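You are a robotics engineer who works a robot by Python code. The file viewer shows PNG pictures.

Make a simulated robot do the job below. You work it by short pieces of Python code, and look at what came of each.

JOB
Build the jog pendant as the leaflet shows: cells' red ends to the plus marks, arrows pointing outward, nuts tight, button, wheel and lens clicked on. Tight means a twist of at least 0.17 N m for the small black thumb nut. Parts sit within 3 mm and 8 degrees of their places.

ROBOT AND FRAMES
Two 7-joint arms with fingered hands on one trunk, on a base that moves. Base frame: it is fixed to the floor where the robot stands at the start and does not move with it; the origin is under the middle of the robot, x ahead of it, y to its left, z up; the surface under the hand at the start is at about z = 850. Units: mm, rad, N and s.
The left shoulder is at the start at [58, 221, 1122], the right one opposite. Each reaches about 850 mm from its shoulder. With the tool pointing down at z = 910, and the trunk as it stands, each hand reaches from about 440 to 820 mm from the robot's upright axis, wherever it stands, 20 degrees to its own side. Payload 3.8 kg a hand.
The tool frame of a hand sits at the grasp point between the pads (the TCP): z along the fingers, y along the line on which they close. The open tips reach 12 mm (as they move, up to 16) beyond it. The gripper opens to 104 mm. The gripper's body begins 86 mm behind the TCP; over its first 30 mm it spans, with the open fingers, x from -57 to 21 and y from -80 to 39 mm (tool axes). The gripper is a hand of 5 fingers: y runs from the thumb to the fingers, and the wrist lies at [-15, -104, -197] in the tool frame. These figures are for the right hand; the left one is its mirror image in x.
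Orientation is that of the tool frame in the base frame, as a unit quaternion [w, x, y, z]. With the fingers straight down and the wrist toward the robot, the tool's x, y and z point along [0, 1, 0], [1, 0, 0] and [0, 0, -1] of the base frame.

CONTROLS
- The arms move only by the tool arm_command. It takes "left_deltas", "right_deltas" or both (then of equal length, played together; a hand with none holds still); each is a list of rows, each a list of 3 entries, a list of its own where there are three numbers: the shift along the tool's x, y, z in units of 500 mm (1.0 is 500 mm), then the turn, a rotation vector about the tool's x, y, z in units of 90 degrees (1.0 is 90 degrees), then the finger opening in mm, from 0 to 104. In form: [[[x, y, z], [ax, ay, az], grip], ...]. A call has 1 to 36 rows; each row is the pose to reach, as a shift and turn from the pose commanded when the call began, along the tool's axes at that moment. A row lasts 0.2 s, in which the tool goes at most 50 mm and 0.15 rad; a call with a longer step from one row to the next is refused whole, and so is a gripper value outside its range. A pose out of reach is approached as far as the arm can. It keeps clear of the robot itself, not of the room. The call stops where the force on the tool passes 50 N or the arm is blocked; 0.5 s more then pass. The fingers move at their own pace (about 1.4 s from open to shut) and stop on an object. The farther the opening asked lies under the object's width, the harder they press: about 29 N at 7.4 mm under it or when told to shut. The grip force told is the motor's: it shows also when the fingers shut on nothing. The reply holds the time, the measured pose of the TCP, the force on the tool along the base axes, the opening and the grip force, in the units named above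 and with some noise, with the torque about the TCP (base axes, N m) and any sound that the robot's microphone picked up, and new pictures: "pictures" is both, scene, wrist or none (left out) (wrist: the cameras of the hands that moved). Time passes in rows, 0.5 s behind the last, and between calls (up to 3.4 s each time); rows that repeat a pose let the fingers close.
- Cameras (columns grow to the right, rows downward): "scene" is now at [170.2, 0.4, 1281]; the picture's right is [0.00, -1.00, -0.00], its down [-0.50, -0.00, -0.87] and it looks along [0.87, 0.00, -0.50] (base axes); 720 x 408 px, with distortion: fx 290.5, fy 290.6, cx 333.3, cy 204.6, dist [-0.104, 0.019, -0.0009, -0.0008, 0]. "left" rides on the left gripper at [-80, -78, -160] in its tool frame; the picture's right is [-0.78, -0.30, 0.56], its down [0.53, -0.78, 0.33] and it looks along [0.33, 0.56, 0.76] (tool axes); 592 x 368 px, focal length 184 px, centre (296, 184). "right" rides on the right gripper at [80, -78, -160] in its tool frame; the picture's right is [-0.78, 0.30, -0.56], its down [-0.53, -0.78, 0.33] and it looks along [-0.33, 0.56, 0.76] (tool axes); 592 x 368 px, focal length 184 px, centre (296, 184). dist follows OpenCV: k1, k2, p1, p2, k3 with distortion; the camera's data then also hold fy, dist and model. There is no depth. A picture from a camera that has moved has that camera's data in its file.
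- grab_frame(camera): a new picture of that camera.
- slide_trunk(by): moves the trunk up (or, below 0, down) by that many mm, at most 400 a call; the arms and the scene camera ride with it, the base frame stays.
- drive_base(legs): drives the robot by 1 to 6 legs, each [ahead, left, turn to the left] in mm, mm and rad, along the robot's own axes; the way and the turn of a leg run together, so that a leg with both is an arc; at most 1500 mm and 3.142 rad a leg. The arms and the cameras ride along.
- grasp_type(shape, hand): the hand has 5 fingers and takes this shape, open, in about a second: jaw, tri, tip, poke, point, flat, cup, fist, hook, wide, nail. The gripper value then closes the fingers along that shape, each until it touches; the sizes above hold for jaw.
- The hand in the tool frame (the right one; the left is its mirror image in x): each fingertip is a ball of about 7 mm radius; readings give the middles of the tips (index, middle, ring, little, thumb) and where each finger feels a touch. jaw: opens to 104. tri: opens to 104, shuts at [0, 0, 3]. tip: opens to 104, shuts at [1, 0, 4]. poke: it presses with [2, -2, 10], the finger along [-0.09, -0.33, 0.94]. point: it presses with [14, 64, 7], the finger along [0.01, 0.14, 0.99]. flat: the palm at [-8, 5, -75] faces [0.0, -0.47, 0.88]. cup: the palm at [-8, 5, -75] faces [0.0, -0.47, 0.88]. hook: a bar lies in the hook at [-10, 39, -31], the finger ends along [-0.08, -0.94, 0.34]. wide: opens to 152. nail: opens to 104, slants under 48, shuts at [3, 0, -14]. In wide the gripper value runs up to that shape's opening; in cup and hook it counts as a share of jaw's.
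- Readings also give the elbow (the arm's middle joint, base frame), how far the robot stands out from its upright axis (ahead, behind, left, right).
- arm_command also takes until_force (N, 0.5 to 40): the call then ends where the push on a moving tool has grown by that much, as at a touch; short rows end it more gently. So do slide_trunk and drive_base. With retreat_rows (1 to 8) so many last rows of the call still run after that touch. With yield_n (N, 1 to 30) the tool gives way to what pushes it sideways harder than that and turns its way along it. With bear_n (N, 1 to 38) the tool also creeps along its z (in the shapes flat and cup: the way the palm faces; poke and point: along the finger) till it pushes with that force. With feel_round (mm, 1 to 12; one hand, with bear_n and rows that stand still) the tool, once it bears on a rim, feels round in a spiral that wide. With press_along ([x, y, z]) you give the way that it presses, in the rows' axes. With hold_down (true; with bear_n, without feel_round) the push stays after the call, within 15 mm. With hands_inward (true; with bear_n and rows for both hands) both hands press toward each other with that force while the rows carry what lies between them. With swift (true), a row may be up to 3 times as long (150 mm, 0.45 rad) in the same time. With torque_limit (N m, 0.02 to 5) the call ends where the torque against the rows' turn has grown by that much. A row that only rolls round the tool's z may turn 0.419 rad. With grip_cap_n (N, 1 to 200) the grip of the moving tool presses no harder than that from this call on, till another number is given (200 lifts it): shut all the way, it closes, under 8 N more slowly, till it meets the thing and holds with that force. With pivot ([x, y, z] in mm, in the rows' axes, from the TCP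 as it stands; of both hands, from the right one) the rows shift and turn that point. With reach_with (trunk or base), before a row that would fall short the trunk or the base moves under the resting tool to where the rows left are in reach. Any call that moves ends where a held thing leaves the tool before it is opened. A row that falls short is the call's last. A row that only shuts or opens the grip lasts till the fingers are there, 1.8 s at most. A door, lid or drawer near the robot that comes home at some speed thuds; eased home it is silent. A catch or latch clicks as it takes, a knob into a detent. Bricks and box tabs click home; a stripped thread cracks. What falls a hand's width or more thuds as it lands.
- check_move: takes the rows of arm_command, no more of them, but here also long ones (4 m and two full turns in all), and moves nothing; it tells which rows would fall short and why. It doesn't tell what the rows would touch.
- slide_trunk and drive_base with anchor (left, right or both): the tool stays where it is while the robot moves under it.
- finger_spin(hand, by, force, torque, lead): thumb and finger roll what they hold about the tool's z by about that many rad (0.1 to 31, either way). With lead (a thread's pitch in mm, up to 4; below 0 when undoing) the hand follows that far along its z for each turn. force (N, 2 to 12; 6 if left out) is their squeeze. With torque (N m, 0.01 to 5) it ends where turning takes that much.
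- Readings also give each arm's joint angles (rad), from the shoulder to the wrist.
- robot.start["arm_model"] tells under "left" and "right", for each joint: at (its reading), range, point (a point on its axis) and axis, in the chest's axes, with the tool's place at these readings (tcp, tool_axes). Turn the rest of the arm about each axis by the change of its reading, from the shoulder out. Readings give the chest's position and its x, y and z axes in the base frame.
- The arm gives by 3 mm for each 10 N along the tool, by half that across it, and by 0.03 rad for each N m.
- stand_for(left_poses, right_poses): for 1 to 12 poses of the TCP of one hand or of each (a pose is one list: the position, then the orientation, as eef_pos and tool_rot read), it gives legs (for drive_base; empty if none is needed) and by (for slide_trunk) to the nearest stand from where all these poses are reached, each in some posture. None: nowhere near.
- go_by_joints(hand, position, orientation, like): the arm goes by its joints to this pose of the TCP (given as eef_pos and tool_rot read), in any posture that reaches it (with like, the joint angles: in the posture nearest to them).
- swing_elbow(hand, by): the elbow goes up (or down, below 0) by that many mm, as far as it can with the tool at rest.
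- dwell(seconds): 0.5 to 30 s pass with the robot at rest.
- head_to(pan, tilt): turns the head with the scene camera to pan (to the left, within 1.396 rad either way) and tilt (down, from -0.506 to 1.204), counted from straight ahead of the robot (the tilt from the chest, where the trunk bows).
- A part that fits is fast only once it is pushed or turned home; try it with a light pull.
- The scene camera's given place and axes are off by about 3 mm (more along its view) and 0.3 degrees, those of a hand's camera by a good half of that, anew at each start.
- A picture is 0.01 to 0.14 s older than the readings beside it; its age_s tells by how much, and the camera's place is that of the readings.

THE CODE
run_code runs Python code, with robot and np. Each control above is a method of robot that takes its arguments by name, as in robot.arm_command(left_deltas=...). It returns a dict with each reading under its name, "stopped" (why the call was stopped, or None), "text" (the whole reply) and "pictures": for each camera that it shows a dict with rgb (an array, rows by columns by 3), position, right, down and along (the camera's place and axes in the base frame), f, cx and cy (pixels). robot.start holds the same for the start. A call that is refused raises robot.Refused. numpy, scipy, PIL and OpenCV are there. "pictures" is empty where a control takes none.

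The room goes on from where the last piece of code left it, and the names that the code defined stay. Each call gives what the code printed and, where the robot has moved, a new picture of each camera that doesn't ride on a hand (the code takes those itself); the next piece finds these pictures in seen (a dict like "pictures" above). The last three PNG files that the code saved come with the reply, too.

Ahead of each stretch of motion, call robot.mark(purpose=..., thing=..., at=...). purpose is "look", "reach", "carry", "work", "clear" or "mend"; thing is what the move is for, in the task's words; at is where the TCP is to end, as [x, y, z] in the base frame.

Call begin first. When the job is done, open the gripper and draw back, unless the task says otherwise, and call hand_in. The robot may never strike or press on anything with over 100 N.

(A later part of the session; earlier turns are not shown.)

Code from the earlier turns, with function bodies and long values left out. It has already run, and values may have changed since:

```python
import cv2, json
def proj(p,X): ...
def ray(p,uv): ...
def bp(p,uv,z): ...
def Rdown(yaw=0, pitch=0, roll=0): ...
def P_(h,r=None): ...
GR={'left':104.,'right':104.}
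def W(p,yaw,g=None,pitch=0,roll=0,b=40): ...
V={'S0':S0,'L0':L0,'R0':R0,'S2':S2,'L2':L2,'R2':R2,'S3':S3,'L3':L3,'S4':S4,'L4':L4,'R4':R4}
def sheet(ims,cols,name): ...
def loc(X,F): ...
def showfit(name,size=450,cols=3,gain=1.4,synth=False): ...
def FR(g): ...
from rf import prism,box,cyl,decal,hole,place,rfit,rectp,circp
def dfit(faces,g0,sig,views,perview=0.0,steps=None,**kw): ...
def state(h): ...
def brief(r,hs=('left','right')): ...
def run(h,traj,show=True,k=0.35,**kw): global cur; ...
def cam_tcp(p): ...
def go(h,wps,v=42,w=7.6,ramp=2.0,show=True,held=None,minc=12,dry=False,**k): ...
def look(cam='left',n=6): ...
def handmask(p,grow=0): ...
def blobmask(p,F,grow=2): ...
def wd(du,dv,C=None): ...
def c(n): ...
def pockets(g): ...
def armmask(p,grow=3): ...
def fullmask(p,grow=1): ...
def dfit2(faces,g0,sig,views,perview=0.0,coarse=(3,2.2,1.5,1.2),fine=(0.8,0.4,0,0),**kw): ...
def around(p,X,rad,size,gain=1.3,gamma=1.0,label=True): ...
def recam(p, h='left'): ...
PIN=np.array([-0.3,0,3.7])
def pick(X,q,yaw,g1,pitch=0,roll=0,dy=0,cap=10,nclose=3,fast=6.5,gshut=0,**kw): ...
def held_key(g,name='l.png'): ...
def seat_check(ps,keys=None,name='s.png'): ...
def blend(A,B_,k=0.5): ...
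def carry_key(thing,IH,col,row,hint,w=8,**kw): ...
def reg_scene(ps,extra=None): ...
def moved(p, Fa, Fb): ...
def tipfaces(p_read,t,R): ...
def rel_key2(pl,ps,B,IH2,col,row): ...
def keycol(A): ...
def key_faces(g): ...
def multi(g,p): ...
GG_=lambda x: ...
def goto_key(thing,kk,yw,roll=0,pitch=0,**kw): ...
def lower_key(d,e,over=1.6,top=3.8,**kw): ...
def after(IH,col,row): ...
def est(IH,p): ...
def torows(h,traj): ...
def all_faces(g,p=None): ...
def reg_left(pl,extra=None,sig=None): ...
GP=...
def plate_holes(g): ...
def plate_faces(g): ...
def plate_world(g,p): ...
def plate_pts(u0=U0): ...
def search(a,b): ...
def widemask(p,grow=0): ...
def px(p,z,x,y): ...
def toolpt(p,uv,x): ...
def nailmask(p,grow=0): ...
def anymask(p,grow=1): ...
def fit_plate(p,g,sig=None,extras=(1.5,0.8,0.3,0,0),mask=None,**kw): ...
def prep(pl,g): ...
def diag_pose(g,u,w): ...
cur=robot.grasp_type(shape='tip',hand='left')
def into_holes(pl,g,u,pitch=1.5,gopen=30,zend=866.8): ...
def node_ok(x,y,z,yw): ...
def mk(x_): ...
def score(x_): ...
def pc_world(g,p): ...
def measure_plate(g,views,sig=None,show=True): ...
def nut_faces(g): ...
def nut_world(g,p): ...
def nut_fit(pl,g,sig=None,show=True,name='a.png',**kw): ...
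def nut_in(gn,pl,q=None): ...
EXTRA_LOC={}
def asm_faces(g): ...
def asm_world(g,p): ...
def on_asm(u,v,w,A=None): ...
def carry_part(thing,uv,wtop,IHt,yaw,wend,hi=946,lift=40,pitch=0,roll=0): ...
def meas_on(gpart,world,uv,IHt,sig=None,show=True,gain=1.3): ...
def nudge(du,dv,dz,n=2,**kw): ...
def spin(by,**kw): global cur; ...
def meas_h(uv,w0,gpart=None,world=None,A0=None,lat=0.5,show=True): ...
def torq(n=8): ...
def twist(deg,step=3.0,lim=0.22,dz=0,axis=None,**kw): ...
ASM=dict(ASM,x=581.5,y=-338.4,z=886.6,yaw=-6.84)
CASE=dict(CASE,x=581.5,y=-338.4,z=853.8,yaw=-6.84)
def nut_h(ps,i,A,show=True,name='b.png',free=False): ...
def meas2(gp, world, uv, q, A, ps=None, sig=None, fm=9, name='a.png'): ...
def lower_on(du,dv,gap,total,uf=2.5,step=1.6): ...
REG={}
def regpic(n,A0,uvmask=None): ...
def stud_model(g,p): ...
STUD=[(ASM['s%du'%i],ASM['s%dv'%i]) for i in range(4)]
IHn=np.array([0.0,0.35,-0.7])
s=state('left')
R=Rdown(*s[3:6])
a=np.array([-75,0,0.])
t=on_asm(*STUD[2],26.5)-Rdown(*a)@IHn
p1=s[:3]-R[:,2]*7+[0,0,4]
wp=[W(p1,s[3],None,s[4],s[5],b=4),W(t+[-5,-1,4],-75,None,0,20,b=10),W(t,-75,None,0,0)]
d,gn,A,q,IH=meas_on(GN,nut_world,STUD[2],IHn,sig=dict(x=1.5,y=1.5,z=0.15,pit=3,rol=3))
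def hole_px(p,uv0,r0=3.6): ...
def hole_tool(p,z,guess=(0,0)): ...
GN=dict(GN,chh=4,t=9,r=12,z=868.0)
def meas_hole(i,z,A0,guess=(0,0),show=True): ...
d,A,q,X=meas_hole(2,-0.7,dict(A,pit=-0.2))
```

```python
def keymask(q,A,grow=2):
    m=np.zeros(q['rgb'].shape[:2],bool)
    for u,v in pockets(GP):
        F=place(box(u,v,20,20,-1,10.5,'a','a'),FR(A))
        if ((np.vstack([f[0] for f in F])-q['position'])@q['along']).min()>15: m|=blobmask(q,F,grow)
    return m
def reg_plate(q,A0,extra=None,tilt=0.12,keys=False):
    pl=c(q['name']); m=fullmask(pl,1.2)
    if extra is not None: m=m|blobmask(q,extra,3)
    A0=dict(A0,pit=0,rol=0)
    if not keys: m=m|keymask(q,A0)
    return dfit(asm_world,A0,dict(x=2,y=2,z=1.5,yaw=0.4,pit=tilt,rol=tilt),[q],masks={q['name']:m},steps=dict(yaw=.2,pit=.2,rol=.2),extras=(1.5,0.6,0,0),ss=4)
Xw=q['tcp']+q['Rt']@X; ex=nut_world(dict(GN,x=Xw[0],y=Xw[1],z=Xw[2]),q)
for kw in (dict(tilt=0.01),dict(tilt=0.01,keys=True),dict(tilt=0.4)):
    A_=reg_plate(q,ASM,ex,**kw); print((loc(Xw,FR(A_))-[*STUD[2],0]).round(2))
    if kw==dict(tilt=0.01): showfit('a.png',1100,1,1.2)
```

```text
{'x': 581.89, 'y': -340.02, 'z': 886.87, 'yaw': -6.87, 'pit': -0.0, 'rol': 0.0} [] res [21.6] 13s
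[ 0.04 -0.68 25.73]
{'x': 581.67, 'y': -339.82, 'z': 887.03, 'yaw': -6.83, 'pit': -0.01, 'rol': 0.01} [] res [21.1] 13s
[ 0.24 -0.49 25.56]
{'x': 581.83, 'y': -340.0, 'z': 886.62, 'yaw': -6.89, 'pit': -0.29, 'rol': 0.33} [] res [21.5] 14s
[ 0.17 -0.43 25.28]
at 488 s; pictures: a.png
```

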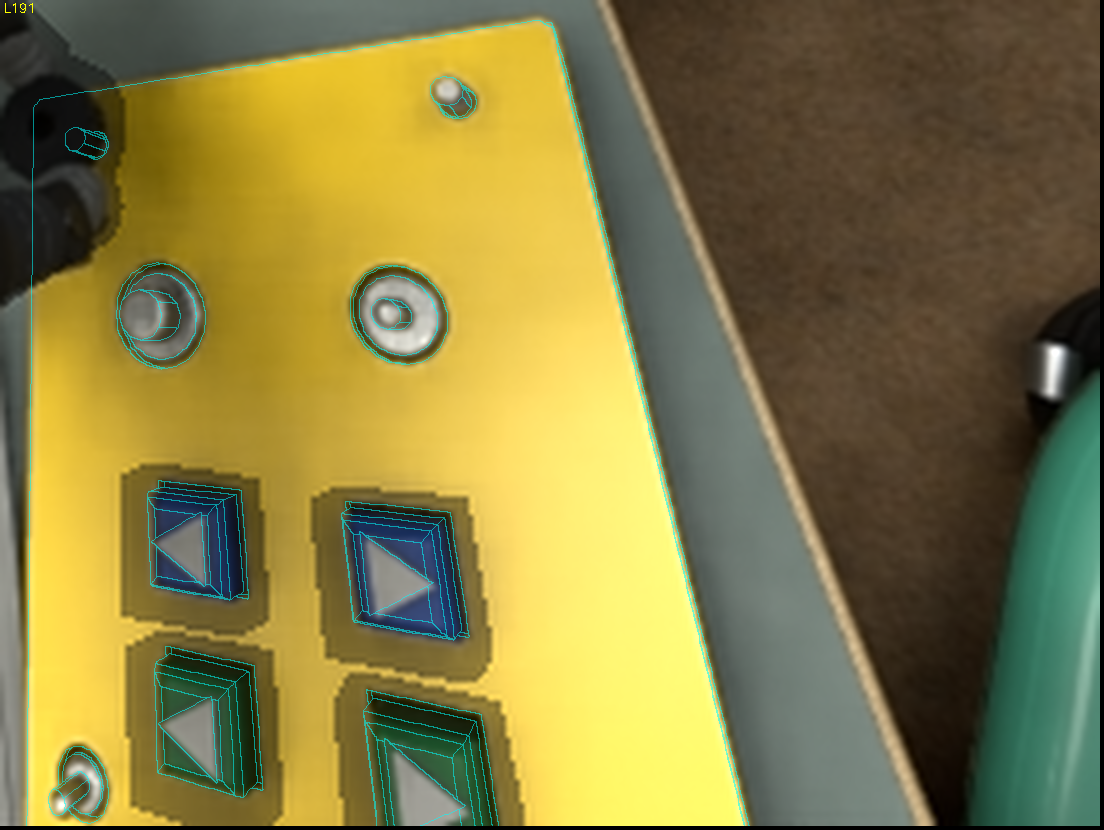

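```python
def meas_hole(i,z,A0=None,guess=(0,0),show=True):
    pl=look('left',10); q=recam(pl); X,uv=hole_tool(pl,z,guess); Xw=q['tcp']+q['Rt']@X
    A=reg_plate(q,A0 or ASM,nut_world(dict(GN,x=Xw[0],y=Xw[1],z=Xw[2]),q),tilt=0.08)
    d=loc(Xw,FR(A))-[*STUD[i],0]; tch=cur.get('left_touch'); pm=loc(q['tcp']+q['Rt']@PIN,FR(A))-[*STUD[i],0]
    rr=FR(A)[1].T@(Xw-q['position']); k=-(d[:2]@rr[:2])/(rr[:2]@rr[:2])
    print('hole in tool',X.round(2),'touchmid',((np.array(tch[0])+tch[4])/2).round(1) if tch and tch[0] and tch[4] else None,'| nut top rel. stud',d.round(2),'bottom above tip',round(d[2]-13-10.3,1),'| if on axis',(d+k*rr).round(2),'| pinch mid',pm.round(2))
    if show:
        im=around(q,Xw,22,520,1.8); cv2.circle(im,(260,260),int(3.3*520/44),(0,255,255),1); sheet([im],1,'a.png')
    return d,A,q,X
r=lower_on(-0.1,0.55,2.3,9.0)
d,A,q,X=meas_hole(2,-0.7)
```

```text
t=489.9 stop=None
 left: p=[610.9, -439.9, 902.5] ypr=[-75.2, -0.0, 0.0] F=[-1.4, 0.1, -0.4] T=[0.02, 0.03, 0.01] w=20.5 gf=7.8 elbow=[637.2, -13.7, 1045.3]
 EXTRA: left_touch: [[-0.3, 12.2, 3.8], -, -, -, [-0.5, -11.8, 3.5]]
{'x': 581.66, 'y': -339.58, 'z': 886.29, 'yaw': -6.77, 'pit': -0.08, 'rol': -0.06} [] res [21.0] 14s
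hole in tool [ 0.06  0.11 -0.7 ] touchmid [-0.4  0.2  3.6] | nut top rel. stud [ 0.48 -0.05 16.81] bottom above tip -6.5 | if on axis [ 0.43 -0.17 17.01] | pinch mid [ 0.5  -0.4  12.41]
at 490 s; pictures: scene, a.png
```

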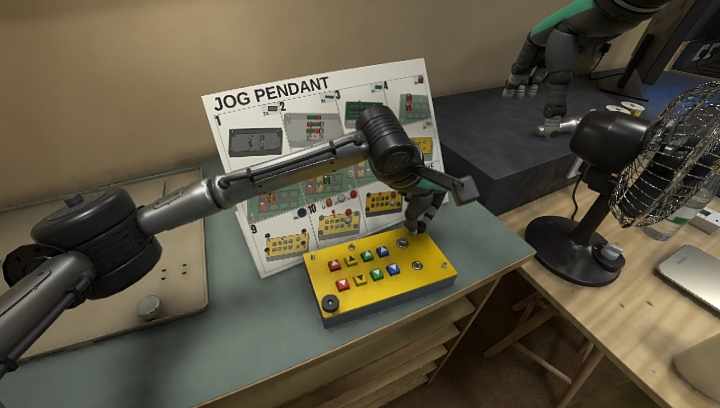

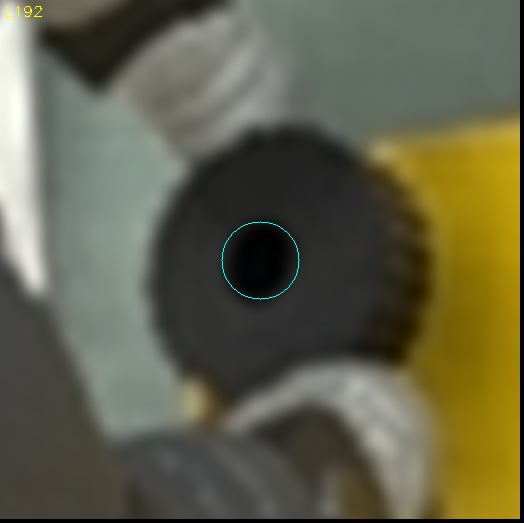

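```python
robot.mark(purpose='work',thing='black thumb nut, screw it down',at=(P_('left')-[0,0,2]).round(1).tolist())
r=spin(18,force=6,torque=0.07,lead=0.8)
d,A,q,X=meas_hole(2,1.0)
```

```text
t=541.5 stop=the twist at the wrist rose to the torque asked for
 left: p=[609.5, -441.9, 901.6] ypr=[-75.2, -0.0, 0.0] F=[0.6, 0.0, -0.8] T=[0.0, -0.01, 0.03] w=26.9 gf=0.0 elbow=[637.6, -12.3, 1043.1]
 EXTRA: fingers rolled: 17.558 | strokes: 26
[-8.4, 19.1, 4.5] [8.0, -19.9, 2.9]
{'x': 581.31, 'y': -341.07, 'z': 886.53, 'yaw': -6.75, 'pit': -0.02, 'rol': 0.19} [] res [23.7] 15s
hole in tool [0.9  1.31 1.  ] touchmid None | nut top rel. stud [ 1.2   0.51 13.66] bottom above tip -9.6 | if on axis [ 0.84 -0.35 14.98] | pinch mid [ 0.43 -1.1  10.97]
at 541 s; pictures: scene, a.png
```

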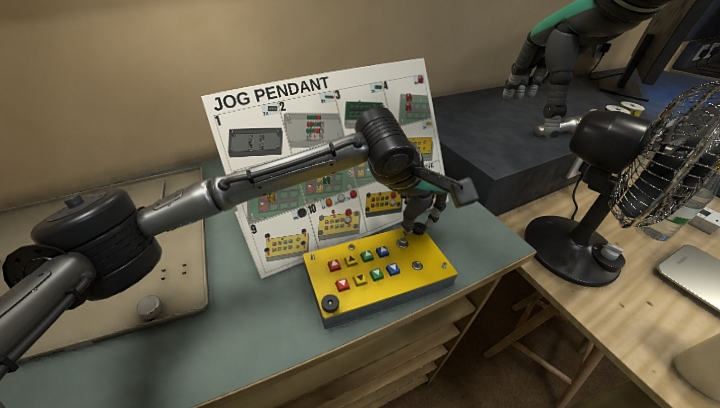

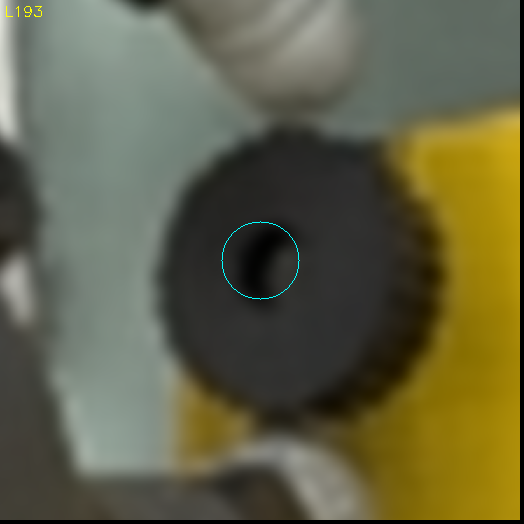

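```python
robot.mark(purpose='work',thing='black thumb nut, tighten it',at=P_('left').round(1).tolist())
s=state('left'); print(s)
e=s.copy(); e[:2]+=wd(0.0,0.9); e[2]-=0.4; e[6]=31
r=run('left',np.array([e]),grip_cap_n=200,k=0.15); print(r['left_fingertips'][0],r['left_fingertips'][4])
d,A,q,X=meas_hole(2,1.2)
```

```text
[ 609.5  -441.9   901.6   -75.18   -0.      0.     26.9 ]
t=542.0 stop=None
 left: p=[611.3, -440.6, 899.0] ypr=[-75.2, -0.0, 0.0] F=[-0.4, 0.1, -0.9] T=[0.01, -0.01, -0.03] w=31.5 gf=0.0 elbow=[637.6, -12.3, 1043.1]
[0.2, 23.6, 3.4] [-0.2, -23.0, 3.4]
{'x': 581.76, 'y': -340.59, 'z': 886.26, 'yaw': -6.79, 'pit': -0.13, 'rol': 0.12} [] res [21.8] 13s
hole in tool [0.67 1.27 1.2 ] touchmid None | nut top rel. stud [ 1.1   1.16 12.51] bottom above tip -10.8 | if on axis [ 0.53 -0.22 14.63] | pinch mid [ 0.27 -0.21 10.01]
at 542 s; pictures: scene, a.png
```

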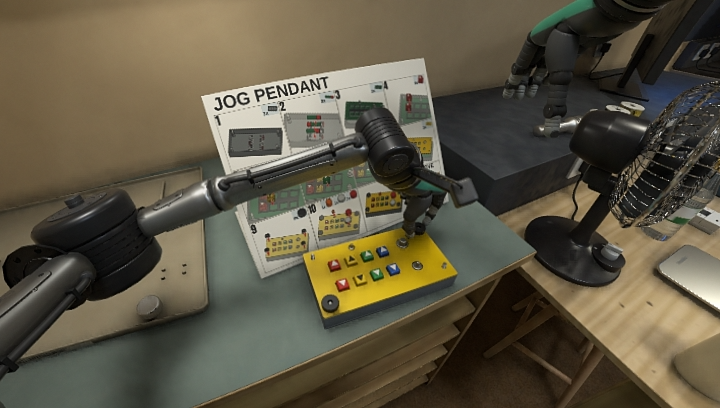

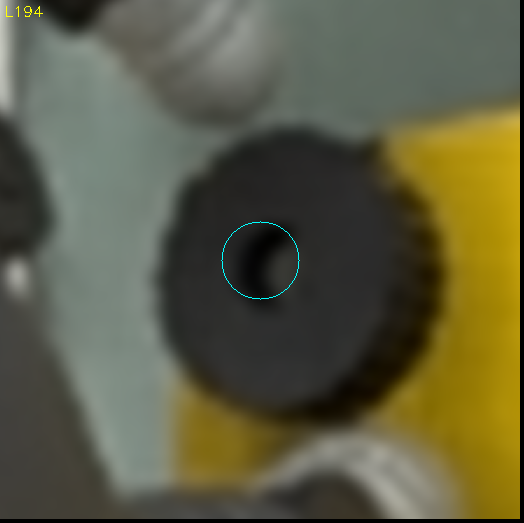

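```python
r=spin(3.0,force=12,torque=0.22)
pl=look('left',8); q=recam(pl)
A=reg_plate(q,A,nut_world(dict(GN,**dict(zip('xyz',on_asm(*STUD[2],13.3)))),q),tilt=0.08)
print('pinch mid',(loc(q['tcp']+q['Rt']@PIN,FR(A))-[*STUD[2],0]).round(2))
sheet([around(q,on_asm(*STUD[2],13,A),30,600,1.8)],1,'a.png')
```

```text
t=592.0 stop=it turns too hard, or the strokes slip, at about 0.05 N m
 left: p=[618.1, -439.8, 901.4] ypr=[-56.8, 0.5, 0.1] F=[-0.4, 0.3, 0.2] T=[-0.03, -0.02, 0.01] w=39.6 gf=0.1 elbow=[628.6, -26.3, 1035.7]
 EXTRA: fingers rolled: 0.838 | strokes: 2
[0.0, 27.4, 4.4] [0.0, -28.9, 2.9]
{'x': 581.42, 'y': -340.79, 'z': 886.44, 'yaw': -6.88, 'pit': 0.01, 'rol': 0.01} [] res [27.7] 12s
pinch mid [-2.16  6.83 11.31]
at 595 s; pictures: scene, a.png
```

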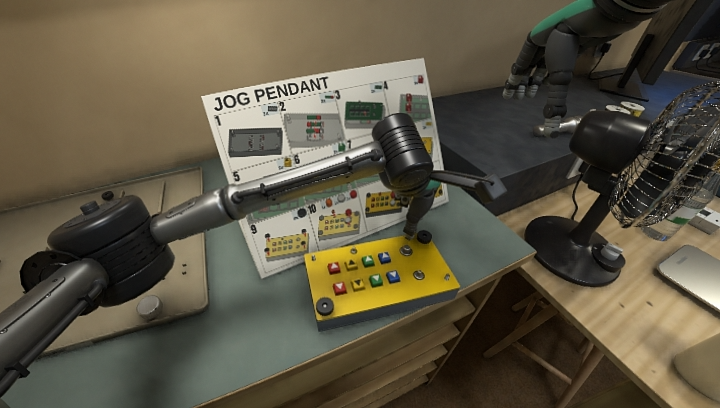

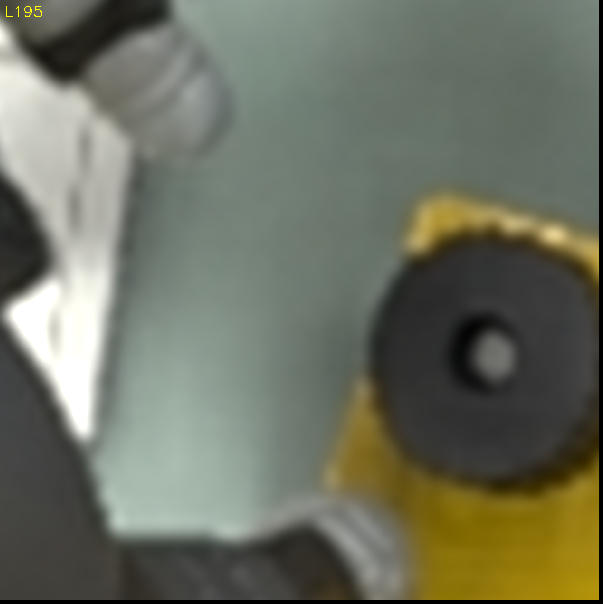

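```python
ps=look('scene',10)
EXTRA_LOC['s0']=place(nut_faces(GN),(np.array([*STUD[0],13.2]),np.eye(3))); EXTRA_LOC['s2']=place(nut_faces(GN),(np.array([*STUD[2],13.2]),np.eye(3)))
P4=np.array([bp(ps,uv,886.5) for uv in [(304,254),(318,321),(459,287),(425,230)]]).reshape(4,3); print(P4.round(0)); cc=P4.mean(0); dv=P4[2]-P4[1]; yw=np.degrees(np.arctan2(dv[1],dv[0]))+90; print(cc,yw)
A=dfit2(asm_world,dict(ASM,x=cc[0],y=cc[1],yaw=yw),dict(x=5,y=5,z=0.3,yaw=3),[ps,q],perview=1.0,masks={ps['name']:armmask(ps),q['name']:handmask(pl,2)},steps=dict(yaw=.2),ss=4,coarse=(4,3,2,1.2))
showfit('a.png',750,2,1.2)
print([on_asm(u,v,0,A).round(0) for u,v in [(-110,-60),(-110,60),(110,60),(110,-60)]],[on_asm(*s_,13,A).round(1) for s_ in STUD],P_('left'))
```

```text
[[ 654. -241.  886.]
 [ 535. -215.  886.]
 [ 490. -426.  886.]
 [ 609. -456.  886.]]
[ 572.05 -334.42  886.5 ] -12.162696693869975
{'x': 570.95, 'y': -334.42, 'z': 886.74, 'yaw': -12.41} [-0.27  0.17  0.6   0.27 -0.17 -0.31] res [17.6, 21.2] 21s
offs {'S196': [0.62, 0.57, 0.59], 'L195': [-0.67, -0.57, 0.95]}
[array([ 536., -214.,  887.]), array([ 653., -240.,  887.]), array([ 606., -455.,  887.]), array([ 489., -429.,  887.])] [array([ 546.6, -231. ,  899.7]), array([ 636.4, -250.8,  899.7]), array([ 590.4, -436.8,  899.7]), array([ 510.4, -419.3,  899.7])] [ 618.1 -439.8  901.4]
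at 595 s; pictures: a.png
```

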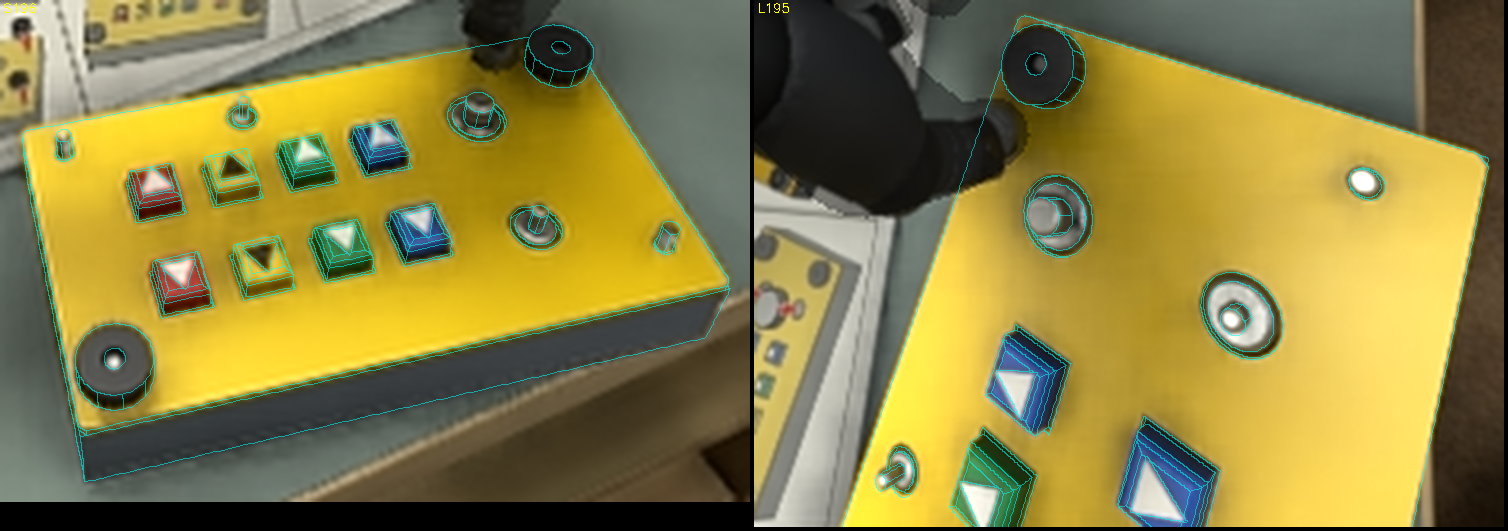

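```python
ASM=dict(ASM,x=571.0,y=-334.4,z=886.6,yaw=-12.41); CASE.update(x=571.0,y=-334.4,yaw=-12.41)
Xn=on_asm(*STUD[2],13.2)
robot.mark(purpose='mend',thing='far right thumb nut, grip it with three fingers',at=(Xn+[0,0,0.7]).round(1).tolist())
s=state('left')
r=go('left',[W(s[:3]+[0,0,20],s[3],None,0,0,b=10),W(Xn+[0,0,27],-45,44,0,0)],v=26)
cur=robot.grasp_type(shape='tri',hand='left'); GR['left']=104.0; brief(cur,('left',)); print(cur['left_fingertips'])
```

```text
t=596.3 stop=None
 left: p=[591.2, -434.4, 926.1] ypr=[-45.3, -0.1, 0.1] F=[0.0, -0.1, -0.2] T=[-0.03, 0.0, -0.02] w=42.8 gf=0.0 elbow=[625.3, -42.7, 1039.7]
t=597.4 stop=None
 left: p=[591.4, -434.4, 925.9] ypr=[-45.3, -0.1, 0.0] F=[0.0, 0.6, -0.6] T=[-0.01, 0.0, 0.03] w=97.2 gf=0.1 elbow=[622.4, -43.4, 1041.4]
[[-8.3, 57.7, 3.6], [9.1, 55.3, 3.8], [25.6, -7.1, -55.8], [37.0, -7.6, -61.4], [0.3, -57.9, 1.4]]
at 598 s; pictures: scene
```

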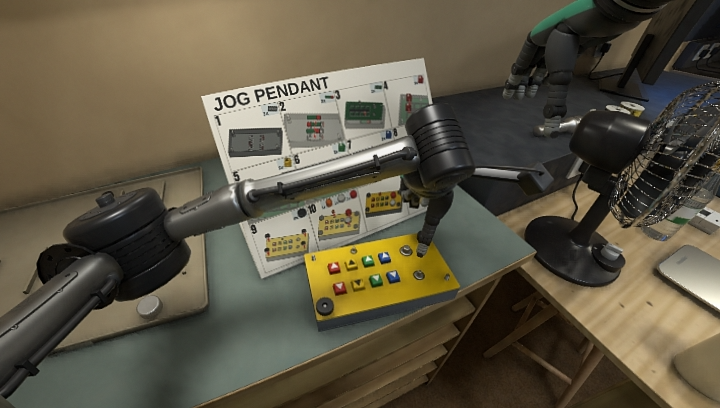

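```python
_handmask0=handmask
def handmask(p,grow=0):
    m=_handmask0(p,grow)
    if p['read']['left_shape']=='tri':
        t,R=cam_tcp(p); tip=np.array(p['read']['left_fingertips'][1]); i=np.array(proj(p,t+R@tip)).ravel(); mm=np.zeros(m.shape,np.uint8)
        for k in np.linspace(0,1,20):
            q_=np.array([243,162])*(1-k)+i*k+[-4,-4]*np.array(1-k); cv2.circle(mm,(int(q_[0]*4),int(q_[1]*4)),int((12-4*k+grow)*4),1,-1,8,2)
        m=m|(mm>0)
    return m
TRI=np.array([0.2,0.7,3.6])
def tcp_tri(X,yaw,pitch=0,roll=0): return np.array(X,float)-Rdown(yaw,pitch,roll)@TRI
def meas_tri(i,A0=None,show=True,uv=None,r=12,h=13.2):
    uv=uv or STUD[i]
    pl=look('left',8); q=recam(pl)
    A=reg_plate(q,A0 or ASM,None,tilt=0.08)
    pm=loc(q['tcp']+q['Rt']@TRI,FR(A))-[*uv,0]; print('grip centre rel. post',pm.round(2),'tips',[cur['left_fingertips'][k] for k in (0,1,4)])
    if show: m_,x_,Vs_=dfit.last; sheet([Vs_[0].show(m_(x_,Vs_[0].p),640,1.2,False),around(q,on_asm(*uv,h,A),32,560,1.8)],2,'a.png')
    return pm,A,q
s=state('left'); p=tcp_tri(on_asm(*STUD[2],18),-45)
tr=[]
for k,g_ in zip((0.05,0.15,0.3,0.55,0.85,1),(88,72,57,43,37,37)):
    t=s.copy(); t[:3]+=(p-s[:3])*k; t[3:6]=[-45,0,0]; t[6]=g_; tr.append(t)
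r=run('left',np.array(tr))
pm,A,q=meas_tri(2)
```

```text
t=600.5 stop=None
 left: p=[588.3, -434.9, 907.7] ypr=[-45.3, -0.1, 0.0] F=[-1.0, 0.2, -0.2] T=[0.01, 0.01, 0.02] w=37.7 gf=0.1 elbow=[619.0, -44.1, 1032.9]
{'x': 570.98, 'y': -334.59, 'z': 887.17, 'yaw': -12.41, 'pit': 0.01, 'rol': 0.07} [] res [20.6] 14s
grip centre rel. post [-1.08 -0.86 16.82] tips [[-8.8, 24.4, 3.1], [9.0, 24.2, 2.7], [0.4, -25.7, 1.5]]
at 603 s; pictures: scene, a.png
```

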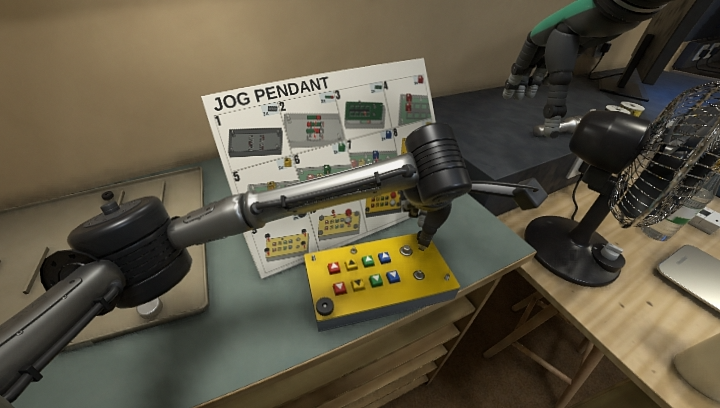

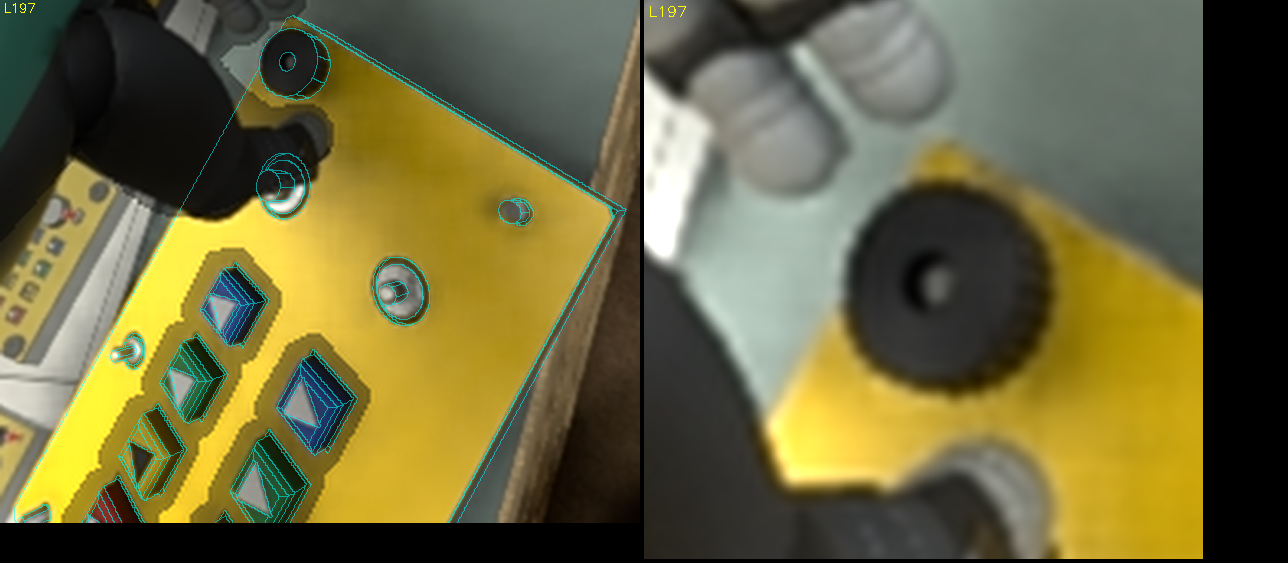

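```python
def tri_grip(pm,wt=9.3,cap=20,g1=33,n=3):
    s=state('left'); e=s.copy(); e[:2]+=wd(-pm[0],-pm[1]); e[2]-=pm[2]-wt; e[6]=g1
    m=e.copy(); m[2]=(s[2]+e[2])/2; m[6]=(s[6]+g1)/2; e2=e.copy(); e2[6]=0
    r=run('left',np.array([m,e]+[e2]*n),grip_cap_n=cap,k=0.15); print('tips',[cur['left_fingertips'][k] for k in (0,1,4)]); return r
r=tri_grip(pm)
pl=look('left',6); q=recam(pl); sheet([around(q,on_asm(*STUD[2],13,A),32,560,1.8)],1,'a.png')
```

```text
t=605.8 stop=None
 left: p=[590.9, -437.0, 900.5] ypr=[-45.6, 0.0, 0.1] F=[1.4, 0.1, 0.2] T=[-0.02, -0.02, -0.01] w=17.0 gf=14.0 elbow=[621.1, -44.1, 1031.4]
 EXTRA: left_mean force: [0.74, 0.07, -0.03] | left_touch: [[-6.8, 10.0, 4.3], [5.8, 10.4, 3.5], -, -, [-0.8, -13.0, 2.2]] | right_mean force: [0.14, -0.09, 0.16]
tips [[-10.1, 13.6, 3.5], [8.8, 13.3, 2.5], [-0.3, -17.9, 3.0]]
at 608 s; pictures: scene, a.png
```

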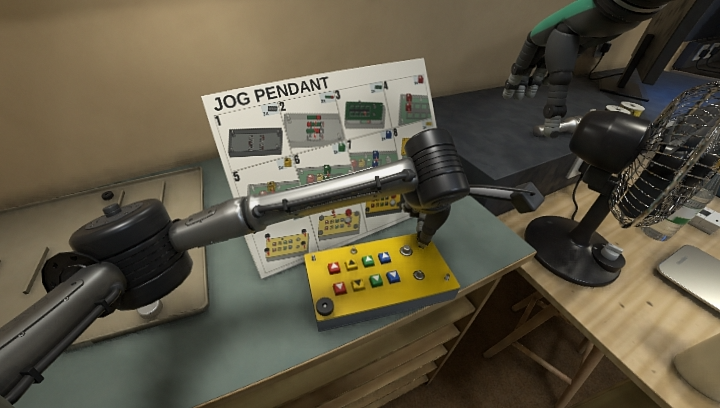

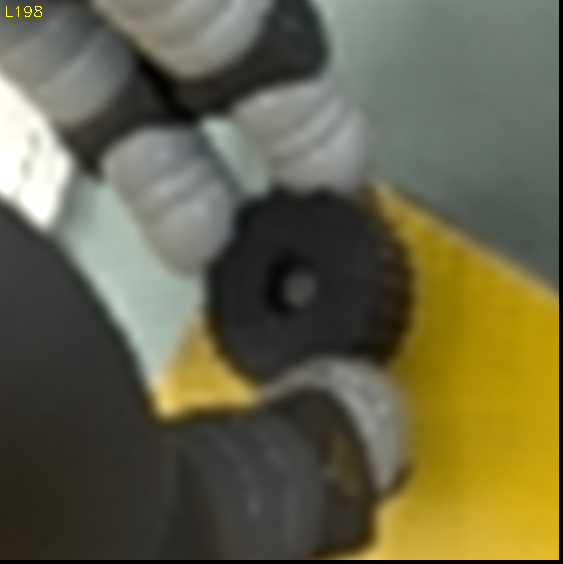

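```python
s=state('left'); e=s.copy(); e[:2]+=[22,-3]
robot.mark(purpose='mend',thing='case, back from the bench edge',at=e[:3].round(1).tolist())
r=run('left',np.array([s+(e-s)*k for k in (0.1,0.3,0.52,0.74,0.92,1)]),k=0.15); print('tips',[cur['left_fingertips'][k] for k in (0,1,4)])
ps=look('scene',8); pl=look('left',6); q=recam(pl)
A=dfit2(asm_world,dict(ASM,x=580,y=-336,yaw=-6),dict(x=5,y=5,z=0.3,yaw=3),[ps,q],perview=1.0,masks={ps['name']:armmask(ps),q['name']:handmask(pl,2)},steps=dict(yaw=.2),ss=4,coarse=(5,4,3,2,1.2))
showfit('a.png',750,2,1.2)
print([on_asm(u,v,0,A).round(0) for u,v in [(-110,-60),(-110,60),(110,60),(110,-60)]],[on_asm(*s_,13,A).round(1) for s_ in STUD],P_('left'))
```

```text
t=609.6 stop=None
 left: p=[610.3, -439.2, 900.6] ypr=[-45.2, -0.3, -0.0] F=[-5.3, 2.3, 0.4] T=[0.04, 0.05, 0.04] w=16.5 gf=19.9 elbow=[623.9, -42.6, 1034.3]
 EXTRA: left_touch: [[-7.6, 8.9, 4.2], [5.1, 6.4, 4.2], -, -, [-1.2, -15.0, 2.4]]
tips [[-8.8, 13.1, 3.9], [9.0, 10.0, 1.0], [-0.8, -20.1, 3.5]]
{'x': 579.09, 'y': -338.11, 'z': 886.67, 'yaw': -7.95} [ 0.16  0.3   0.01 -0.16 -0.32 -0.03] res [15.9, 21.7] 18s
offs {'S199': [-0.67, 0.55, 0.66], 'L200': [0.64, -0.63, 0.17]}
[array([ 535., -221.,  887.]), array([ 654., -237.,  887.]), array([ 623., -455.,  887.]), array([ 504., -439.,  887.])] [array([ 546.8, -236.9,  899.7]), array([ 637.8, -249.7,  899.7]), array([ 606.4, -438.7,  899.7]), array([ 525.3, -427.4,  899.7])] [ 610.3 -439.2  900.6]
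at 610 s; pictures: scene, a.png
```

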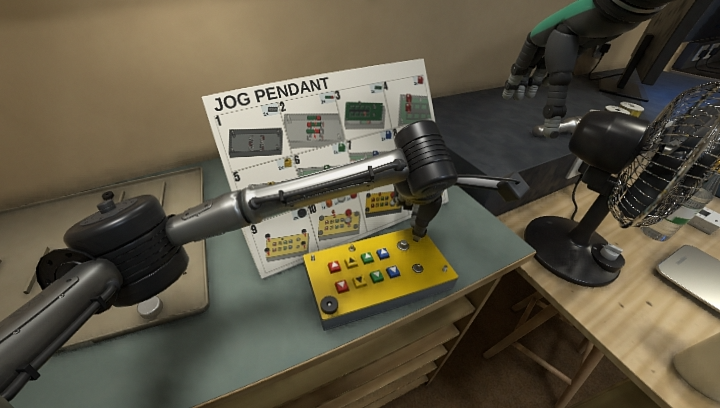

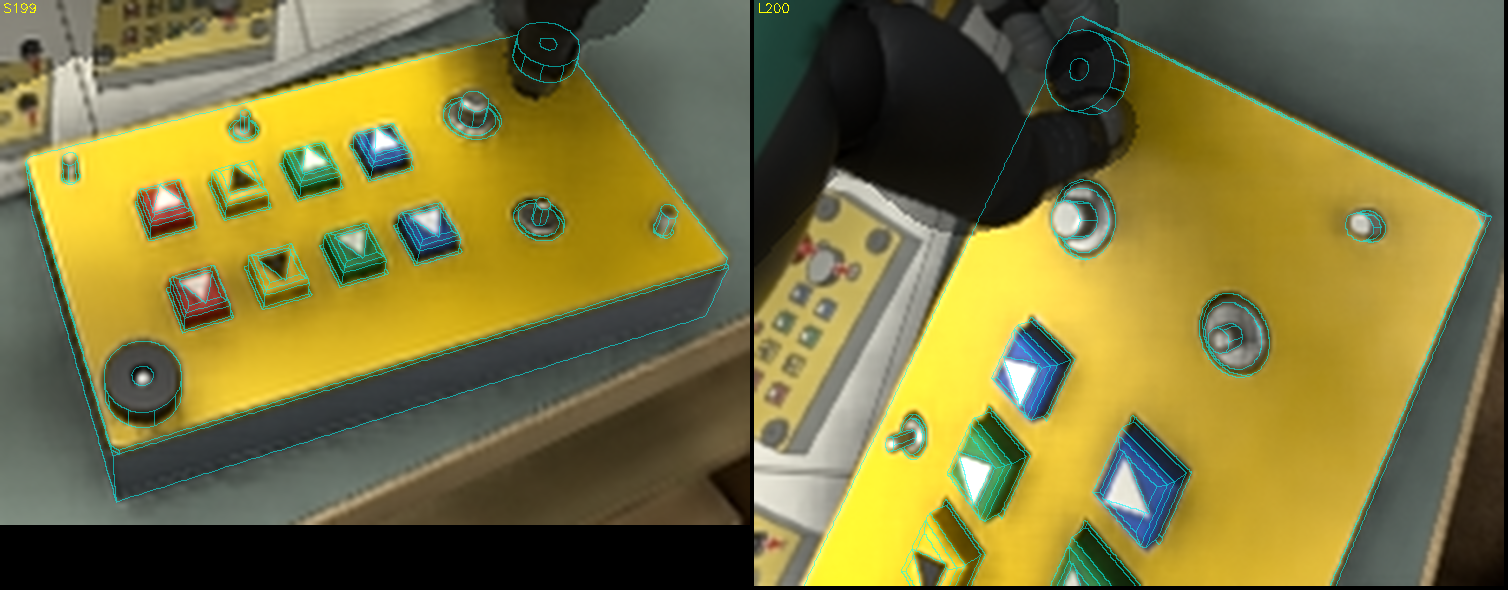

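```python
ASM=dict(ASM,x=579.1,y=-338.1,z=886.6,yaw=-7.95); CASE.update(x=579.1,y=-338.1,yaw=-7.95)
robot.mark(purpose='work',thing='far right thumb nut, tighten it',at=(P_('left')+[-2.5,0.8,0]).round(1).tolist())
s=state('left'); e=s.copy(); e[:2]+=[-2.8,0.9]
r=run('left',np.array([e]),k=0.1); print('tips',[cur['left_fingertips'][k] for k in (0,1,4)])
r=twist(48,step=4,lim=0.22,axis=np.array([-0.5,-1.2,3.6])); print(cur['left_fingertips'][1])
```

```text
t=610.4 stop=None
 left: p=[609.2, -437.9, 900.8] ypr=[-45.1, -0.1, 0.0] F=[-3.7, 2.5, 0.9] T=[-0.02, -0.03, 0.04] w=16.4 gf=19.9 elbow=[623.9, -42.6, 1034.3]
 EXTRA: left_touch: [[-7.9, 10.0, 4.1], [5.1, 6.7, 2.4], -, -, [-1.6, -14.5, 2.0]]
tips [[-8.7, 13.9, 4.0], [7.9, 10.6, 2.6], [-0.3, -19.2, 1.2]]
t=614.2 stop=None
 left: p=[610.8, -444.1, 901.0] ypr=[-92.9, 0.2, 0.2] F=[3.3, -8.9, 0.7] T=[-0.06, 0.04, 0.05] w=0.1 gf=20.0 elbow=[634.6, -17.1, 1037.1]
 EXTRA: left_touch: [[-7.1, 0.7, 2.7], -, -, -, -]
[-8.5, 5.0, 3.8] [3.0, 3.9, -3.1]
[4.7, 9.3, 4.8]
at 614 s; pictures: scene
```

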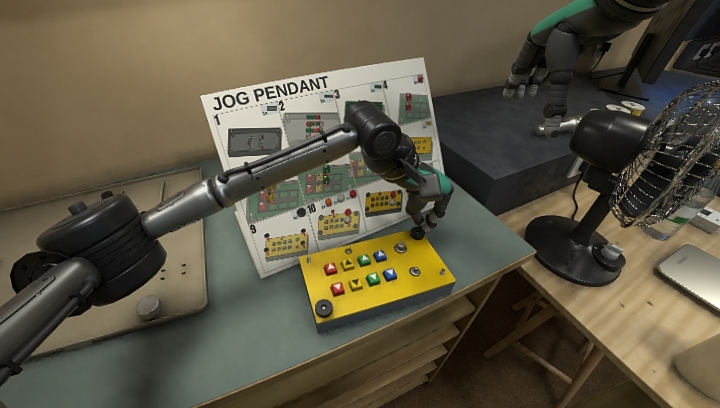

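```python
ps=look('scene',10); pl=look('left',10); q=recam(pl)
P4=np.array([bp(ps,uv,886.5) for uv in [(299,257),(317,324),(455,283),(420,226)]]).reshape(4,3); print(P4.round(0)); cc=P4.mean(0); dv=P4[2]-P4[1]; yw=np.degrees(np.arctan2(dv[1],dv[0]))+90; print(cc,yw)
A=dfit2(asm_world,dict(ASM,x=cc[0],y=cc[1],yaw=yw),dict(x=5,y=5,z=0.3,yaw=3),[ps,q],perview=1.0,masks={ps['name']:armmask(ps),q['name']:handmask(pl,2)},steps=dict(yaw=.2),ss=4,coarse=(4,3,2,1.2))
showfit('b.png',750,2,1.2)
Xn=on_asm(*STUD[2],13,A); print(Xn,'in tool',q['Rt'].T@(Xn-q['tcp']))
sheet([around(q,Xn,40,700,1.8),around(ps,Xn,40,700,1.8)],2,'a.png')
```

```text
[[ 651. -232.  886.]
 [ 532. -213.  886.]
 [ 498. -426.  886.]
 [ 621. -454.  886.]]
[ 575.24 -330.94  886.5 ] -9.013223609449398
{'x': 575.56, 'y': -330.64, 'z': 886.69, 'yaw': -8.58} [ 0.04  0.02  0.58 -0.04 -0.01  0.08] res [19.6, 20.1] 24s
offs {'S201': [-0.15, 0.63, 1.09], 'L202': [0.17, -0.62, -0.04]}
[ 601.8  -431.49  899.69] in tool [ -9.2  -11.88   1.52]
at 614 s; pictures: b.png, a.png
```

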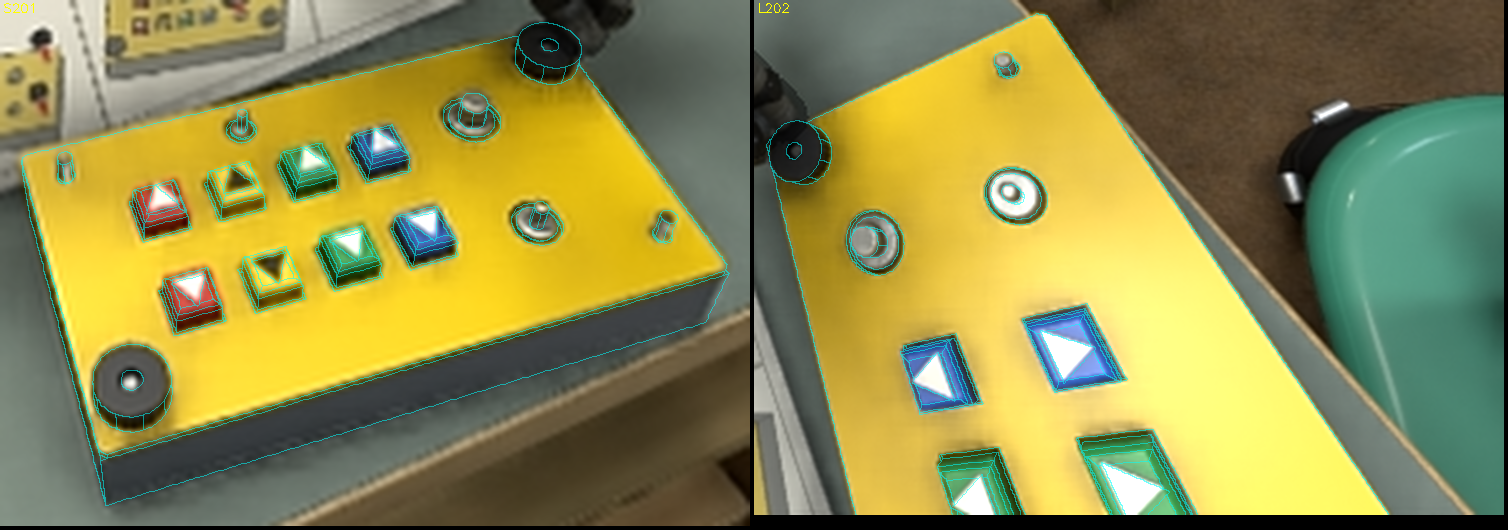

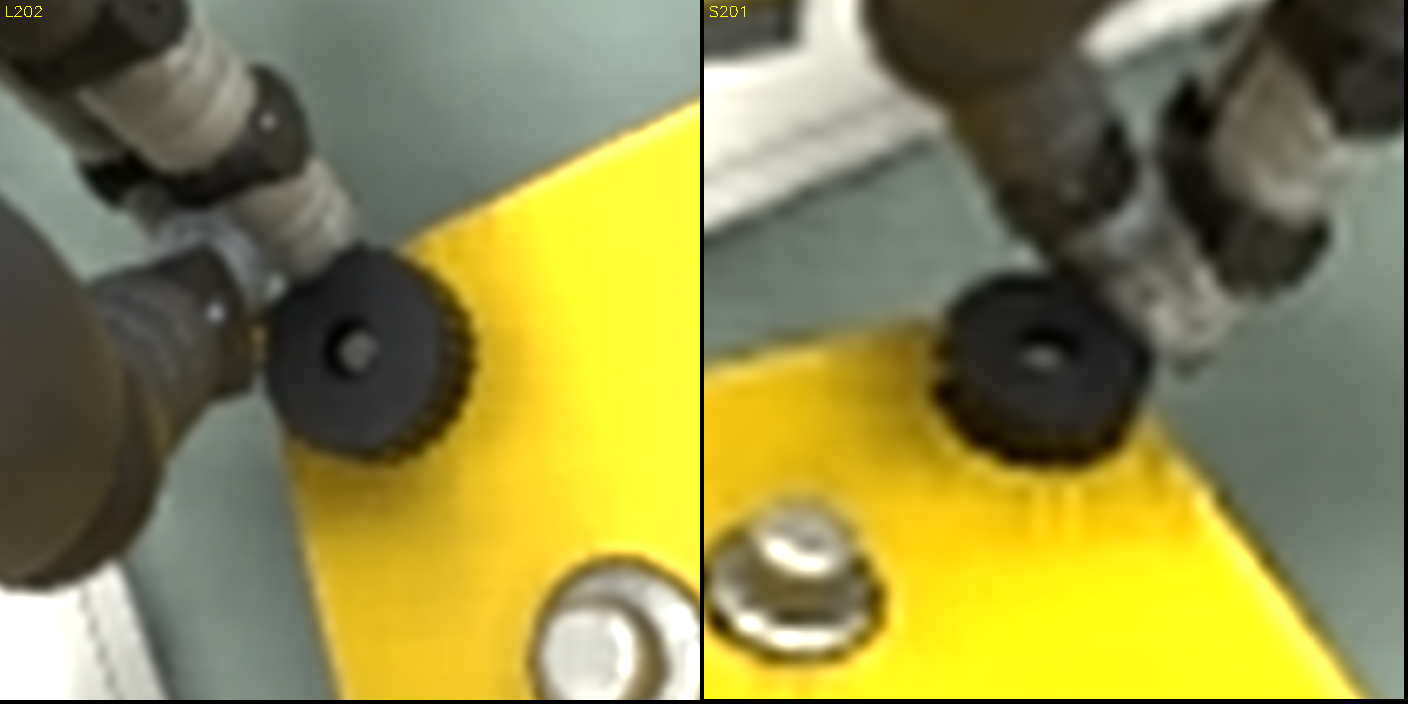

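```python
ASM=dict(ASM,x=575.6,y=-330.6,z=886.6,yaw=-8.58); CASE.update(x=575.6,y=-330.6,yaw=-8.58)
robot.mark(purpose='mend',thing='far right thumb nut, grip it anew',at=tcp_tri(on_asm(*STUD[2],9.3),-58).round(1).tolist())
s=state('left'); a=s.copy(); a[:3]+=[2.5,-5.5,1]; b=a.copy(); b[2]+=9; b2=a.copy(); b2[2]+=19; b2[6]=6
r=run('left',np.array([a,b,b2]),k=1.0)
p=tcp_tri(on_asm(*STUD[2],18),-52,3)
wp=[W(P_('left')+[-2,3,4],-82,38,0,0,b=4),W(p+[0,0,11],-50,38,3,0,b=4),W(p,-53,37,3,0)]
r=go('left',wp,v=24)
pm,A,q=meas_tri(2)
```

```text
t=615.5 stop=None
 left: p=[609.8, -443.5, 920.5] ypr=[-92.9, 0.1, 0.0] F=[0.3, 0.4, -0.2] T=[-0.01, -0.02, 0.02] w=3.4 gf=0.1 elbow=[635.1, -17.8, 1042.1]
t=617.7 stop=None
 left: p=[602.7, -433.0, 905.5] ypr=[-53.5, 3.0, 0.1] F=[-0.6, -0.2, 0.1] T=[0.0, -0.03, 0.02] w=37.1 gf=0.1 elbow=[631.5, -19.5, 1038.1]
{'x': 575.26, 'y': -330.08, 'z': 885.87, 'yaw': -8.58, 'pit': 0.04, 'rol': 0.12} [] res [20.7] 9s
grip centre rel. post [ 1.52  1.78 17.64] tips [[-8.5, 25.2, 3.3], [9.8, 25.4, 3.3], [1.2, -25.9, 3.1]]
at 618 s; pictures: scene, a.png
```

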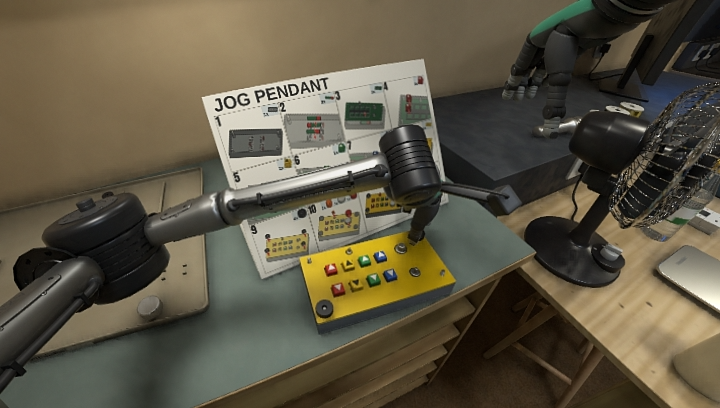

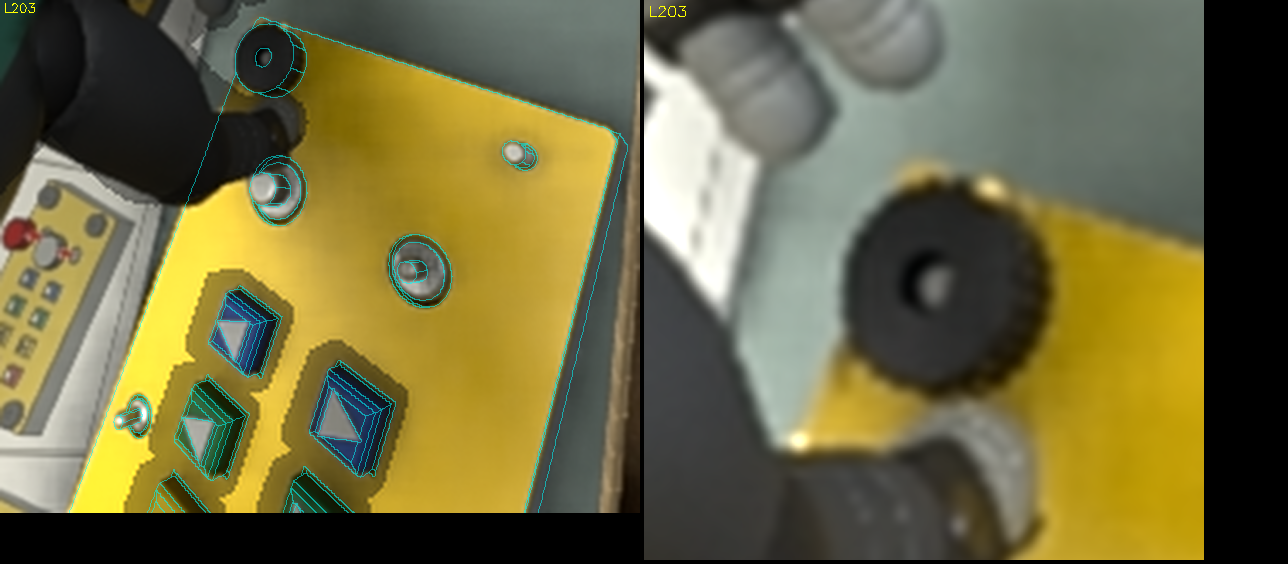

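```python
def regpic2(n,A0):
    p=c(n); Af=reg_plate(p,A0,None,tilt=0.08,keys=(n[0]=='S')); REG[n]=moved(p,FR(Af),(np.zeros(3),np.eye(3))); return REG[n]
A1=dict(ASM,x=571,y=-334.4,yaw=-12.41)
regpic2('L195',A1); regpic2('S196',A1); regpic2('L197',A1); regpic2('S201',ASM); regpic2('L202',ASM); regpic2('L203',ASM)
def seated(g,p): 
    return place(cyl(0,0,g['r'],-g['t'],0,'nut','nd',28,grp=3)+hole(circp(0,0,3.35,14),0,g['sh']-g['h'],'nwall','nh','nthru'),(np.array([g['u'],g['v'],g['h']]),np.eye(3)))
ns=['L195','S196','L197','S201','L202','L203']
gs=dfit(seated,dict(u=95.8,v=41,h=13.2,r=12,t=9,sh=10.3),dict(u=.7,v=.7,h=1.5,r=.3,t=.5),[REG[n] for n in ns],perview=0.2,masks={n:handmask(c(n),0.5) for n in ns if n[0]=='L'},ss=6,extras=(0.6,0,0))
showfit('a.png',380,3,1.7)
```

```text
{'x': 569.83, 'y': -333.65, 'z': 887.46, 'yaw': -12.51, 'pit': -0.11, 'rol': -0.07} [] res [23.5] 6s
{'x': 571.11, 'y': -333.57, 'z': 887.76, 'yaw': -12.43, 'pit': 0.07, 'rol': 0.17} [] res [17.2] 6s
{'x': 571.19, 'y': -334.24, 'z': 886.96, 'yaw': -12.42, 'pit': -0.05, 'rol': -0.02} [] res [21.2] 9s
{'x': 575.45, 'y': -330.11, 'z': 887.77, 'yaw': -8.49, 'pit': 0.22, 'rol': 0.17} [] res [19.4] 6s
{'x': 574.45, 'y': -330.44, 'z': 887.69, 'yaw': -8.53, 'pit': 0.11, 'rol': -0.13} [] res [20.2] 11s
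{'x': 575.74, 'y': -330.22, 'z': 887.59, 'yaw': -8.68, 'pit': 0.02, 'rol': 0.06} [] res [20.4] 8s
{'u': 95.43, 'v': 40.64, 'h': 13.57, 'r': 11.87, 't': 8.39} [ 0.13 -0.12 -0.1  -0.11  0.1   0.04  0.26 -0.19 -0.25 -0.23  0.11 -0.06 -0.14  0.02 -0.05  0.05  0.06  0.07] res [12.1, 13.5, 13.0, 17.6, 11.7, 11.9] 1s
at 618 s; pictures: a.png
```

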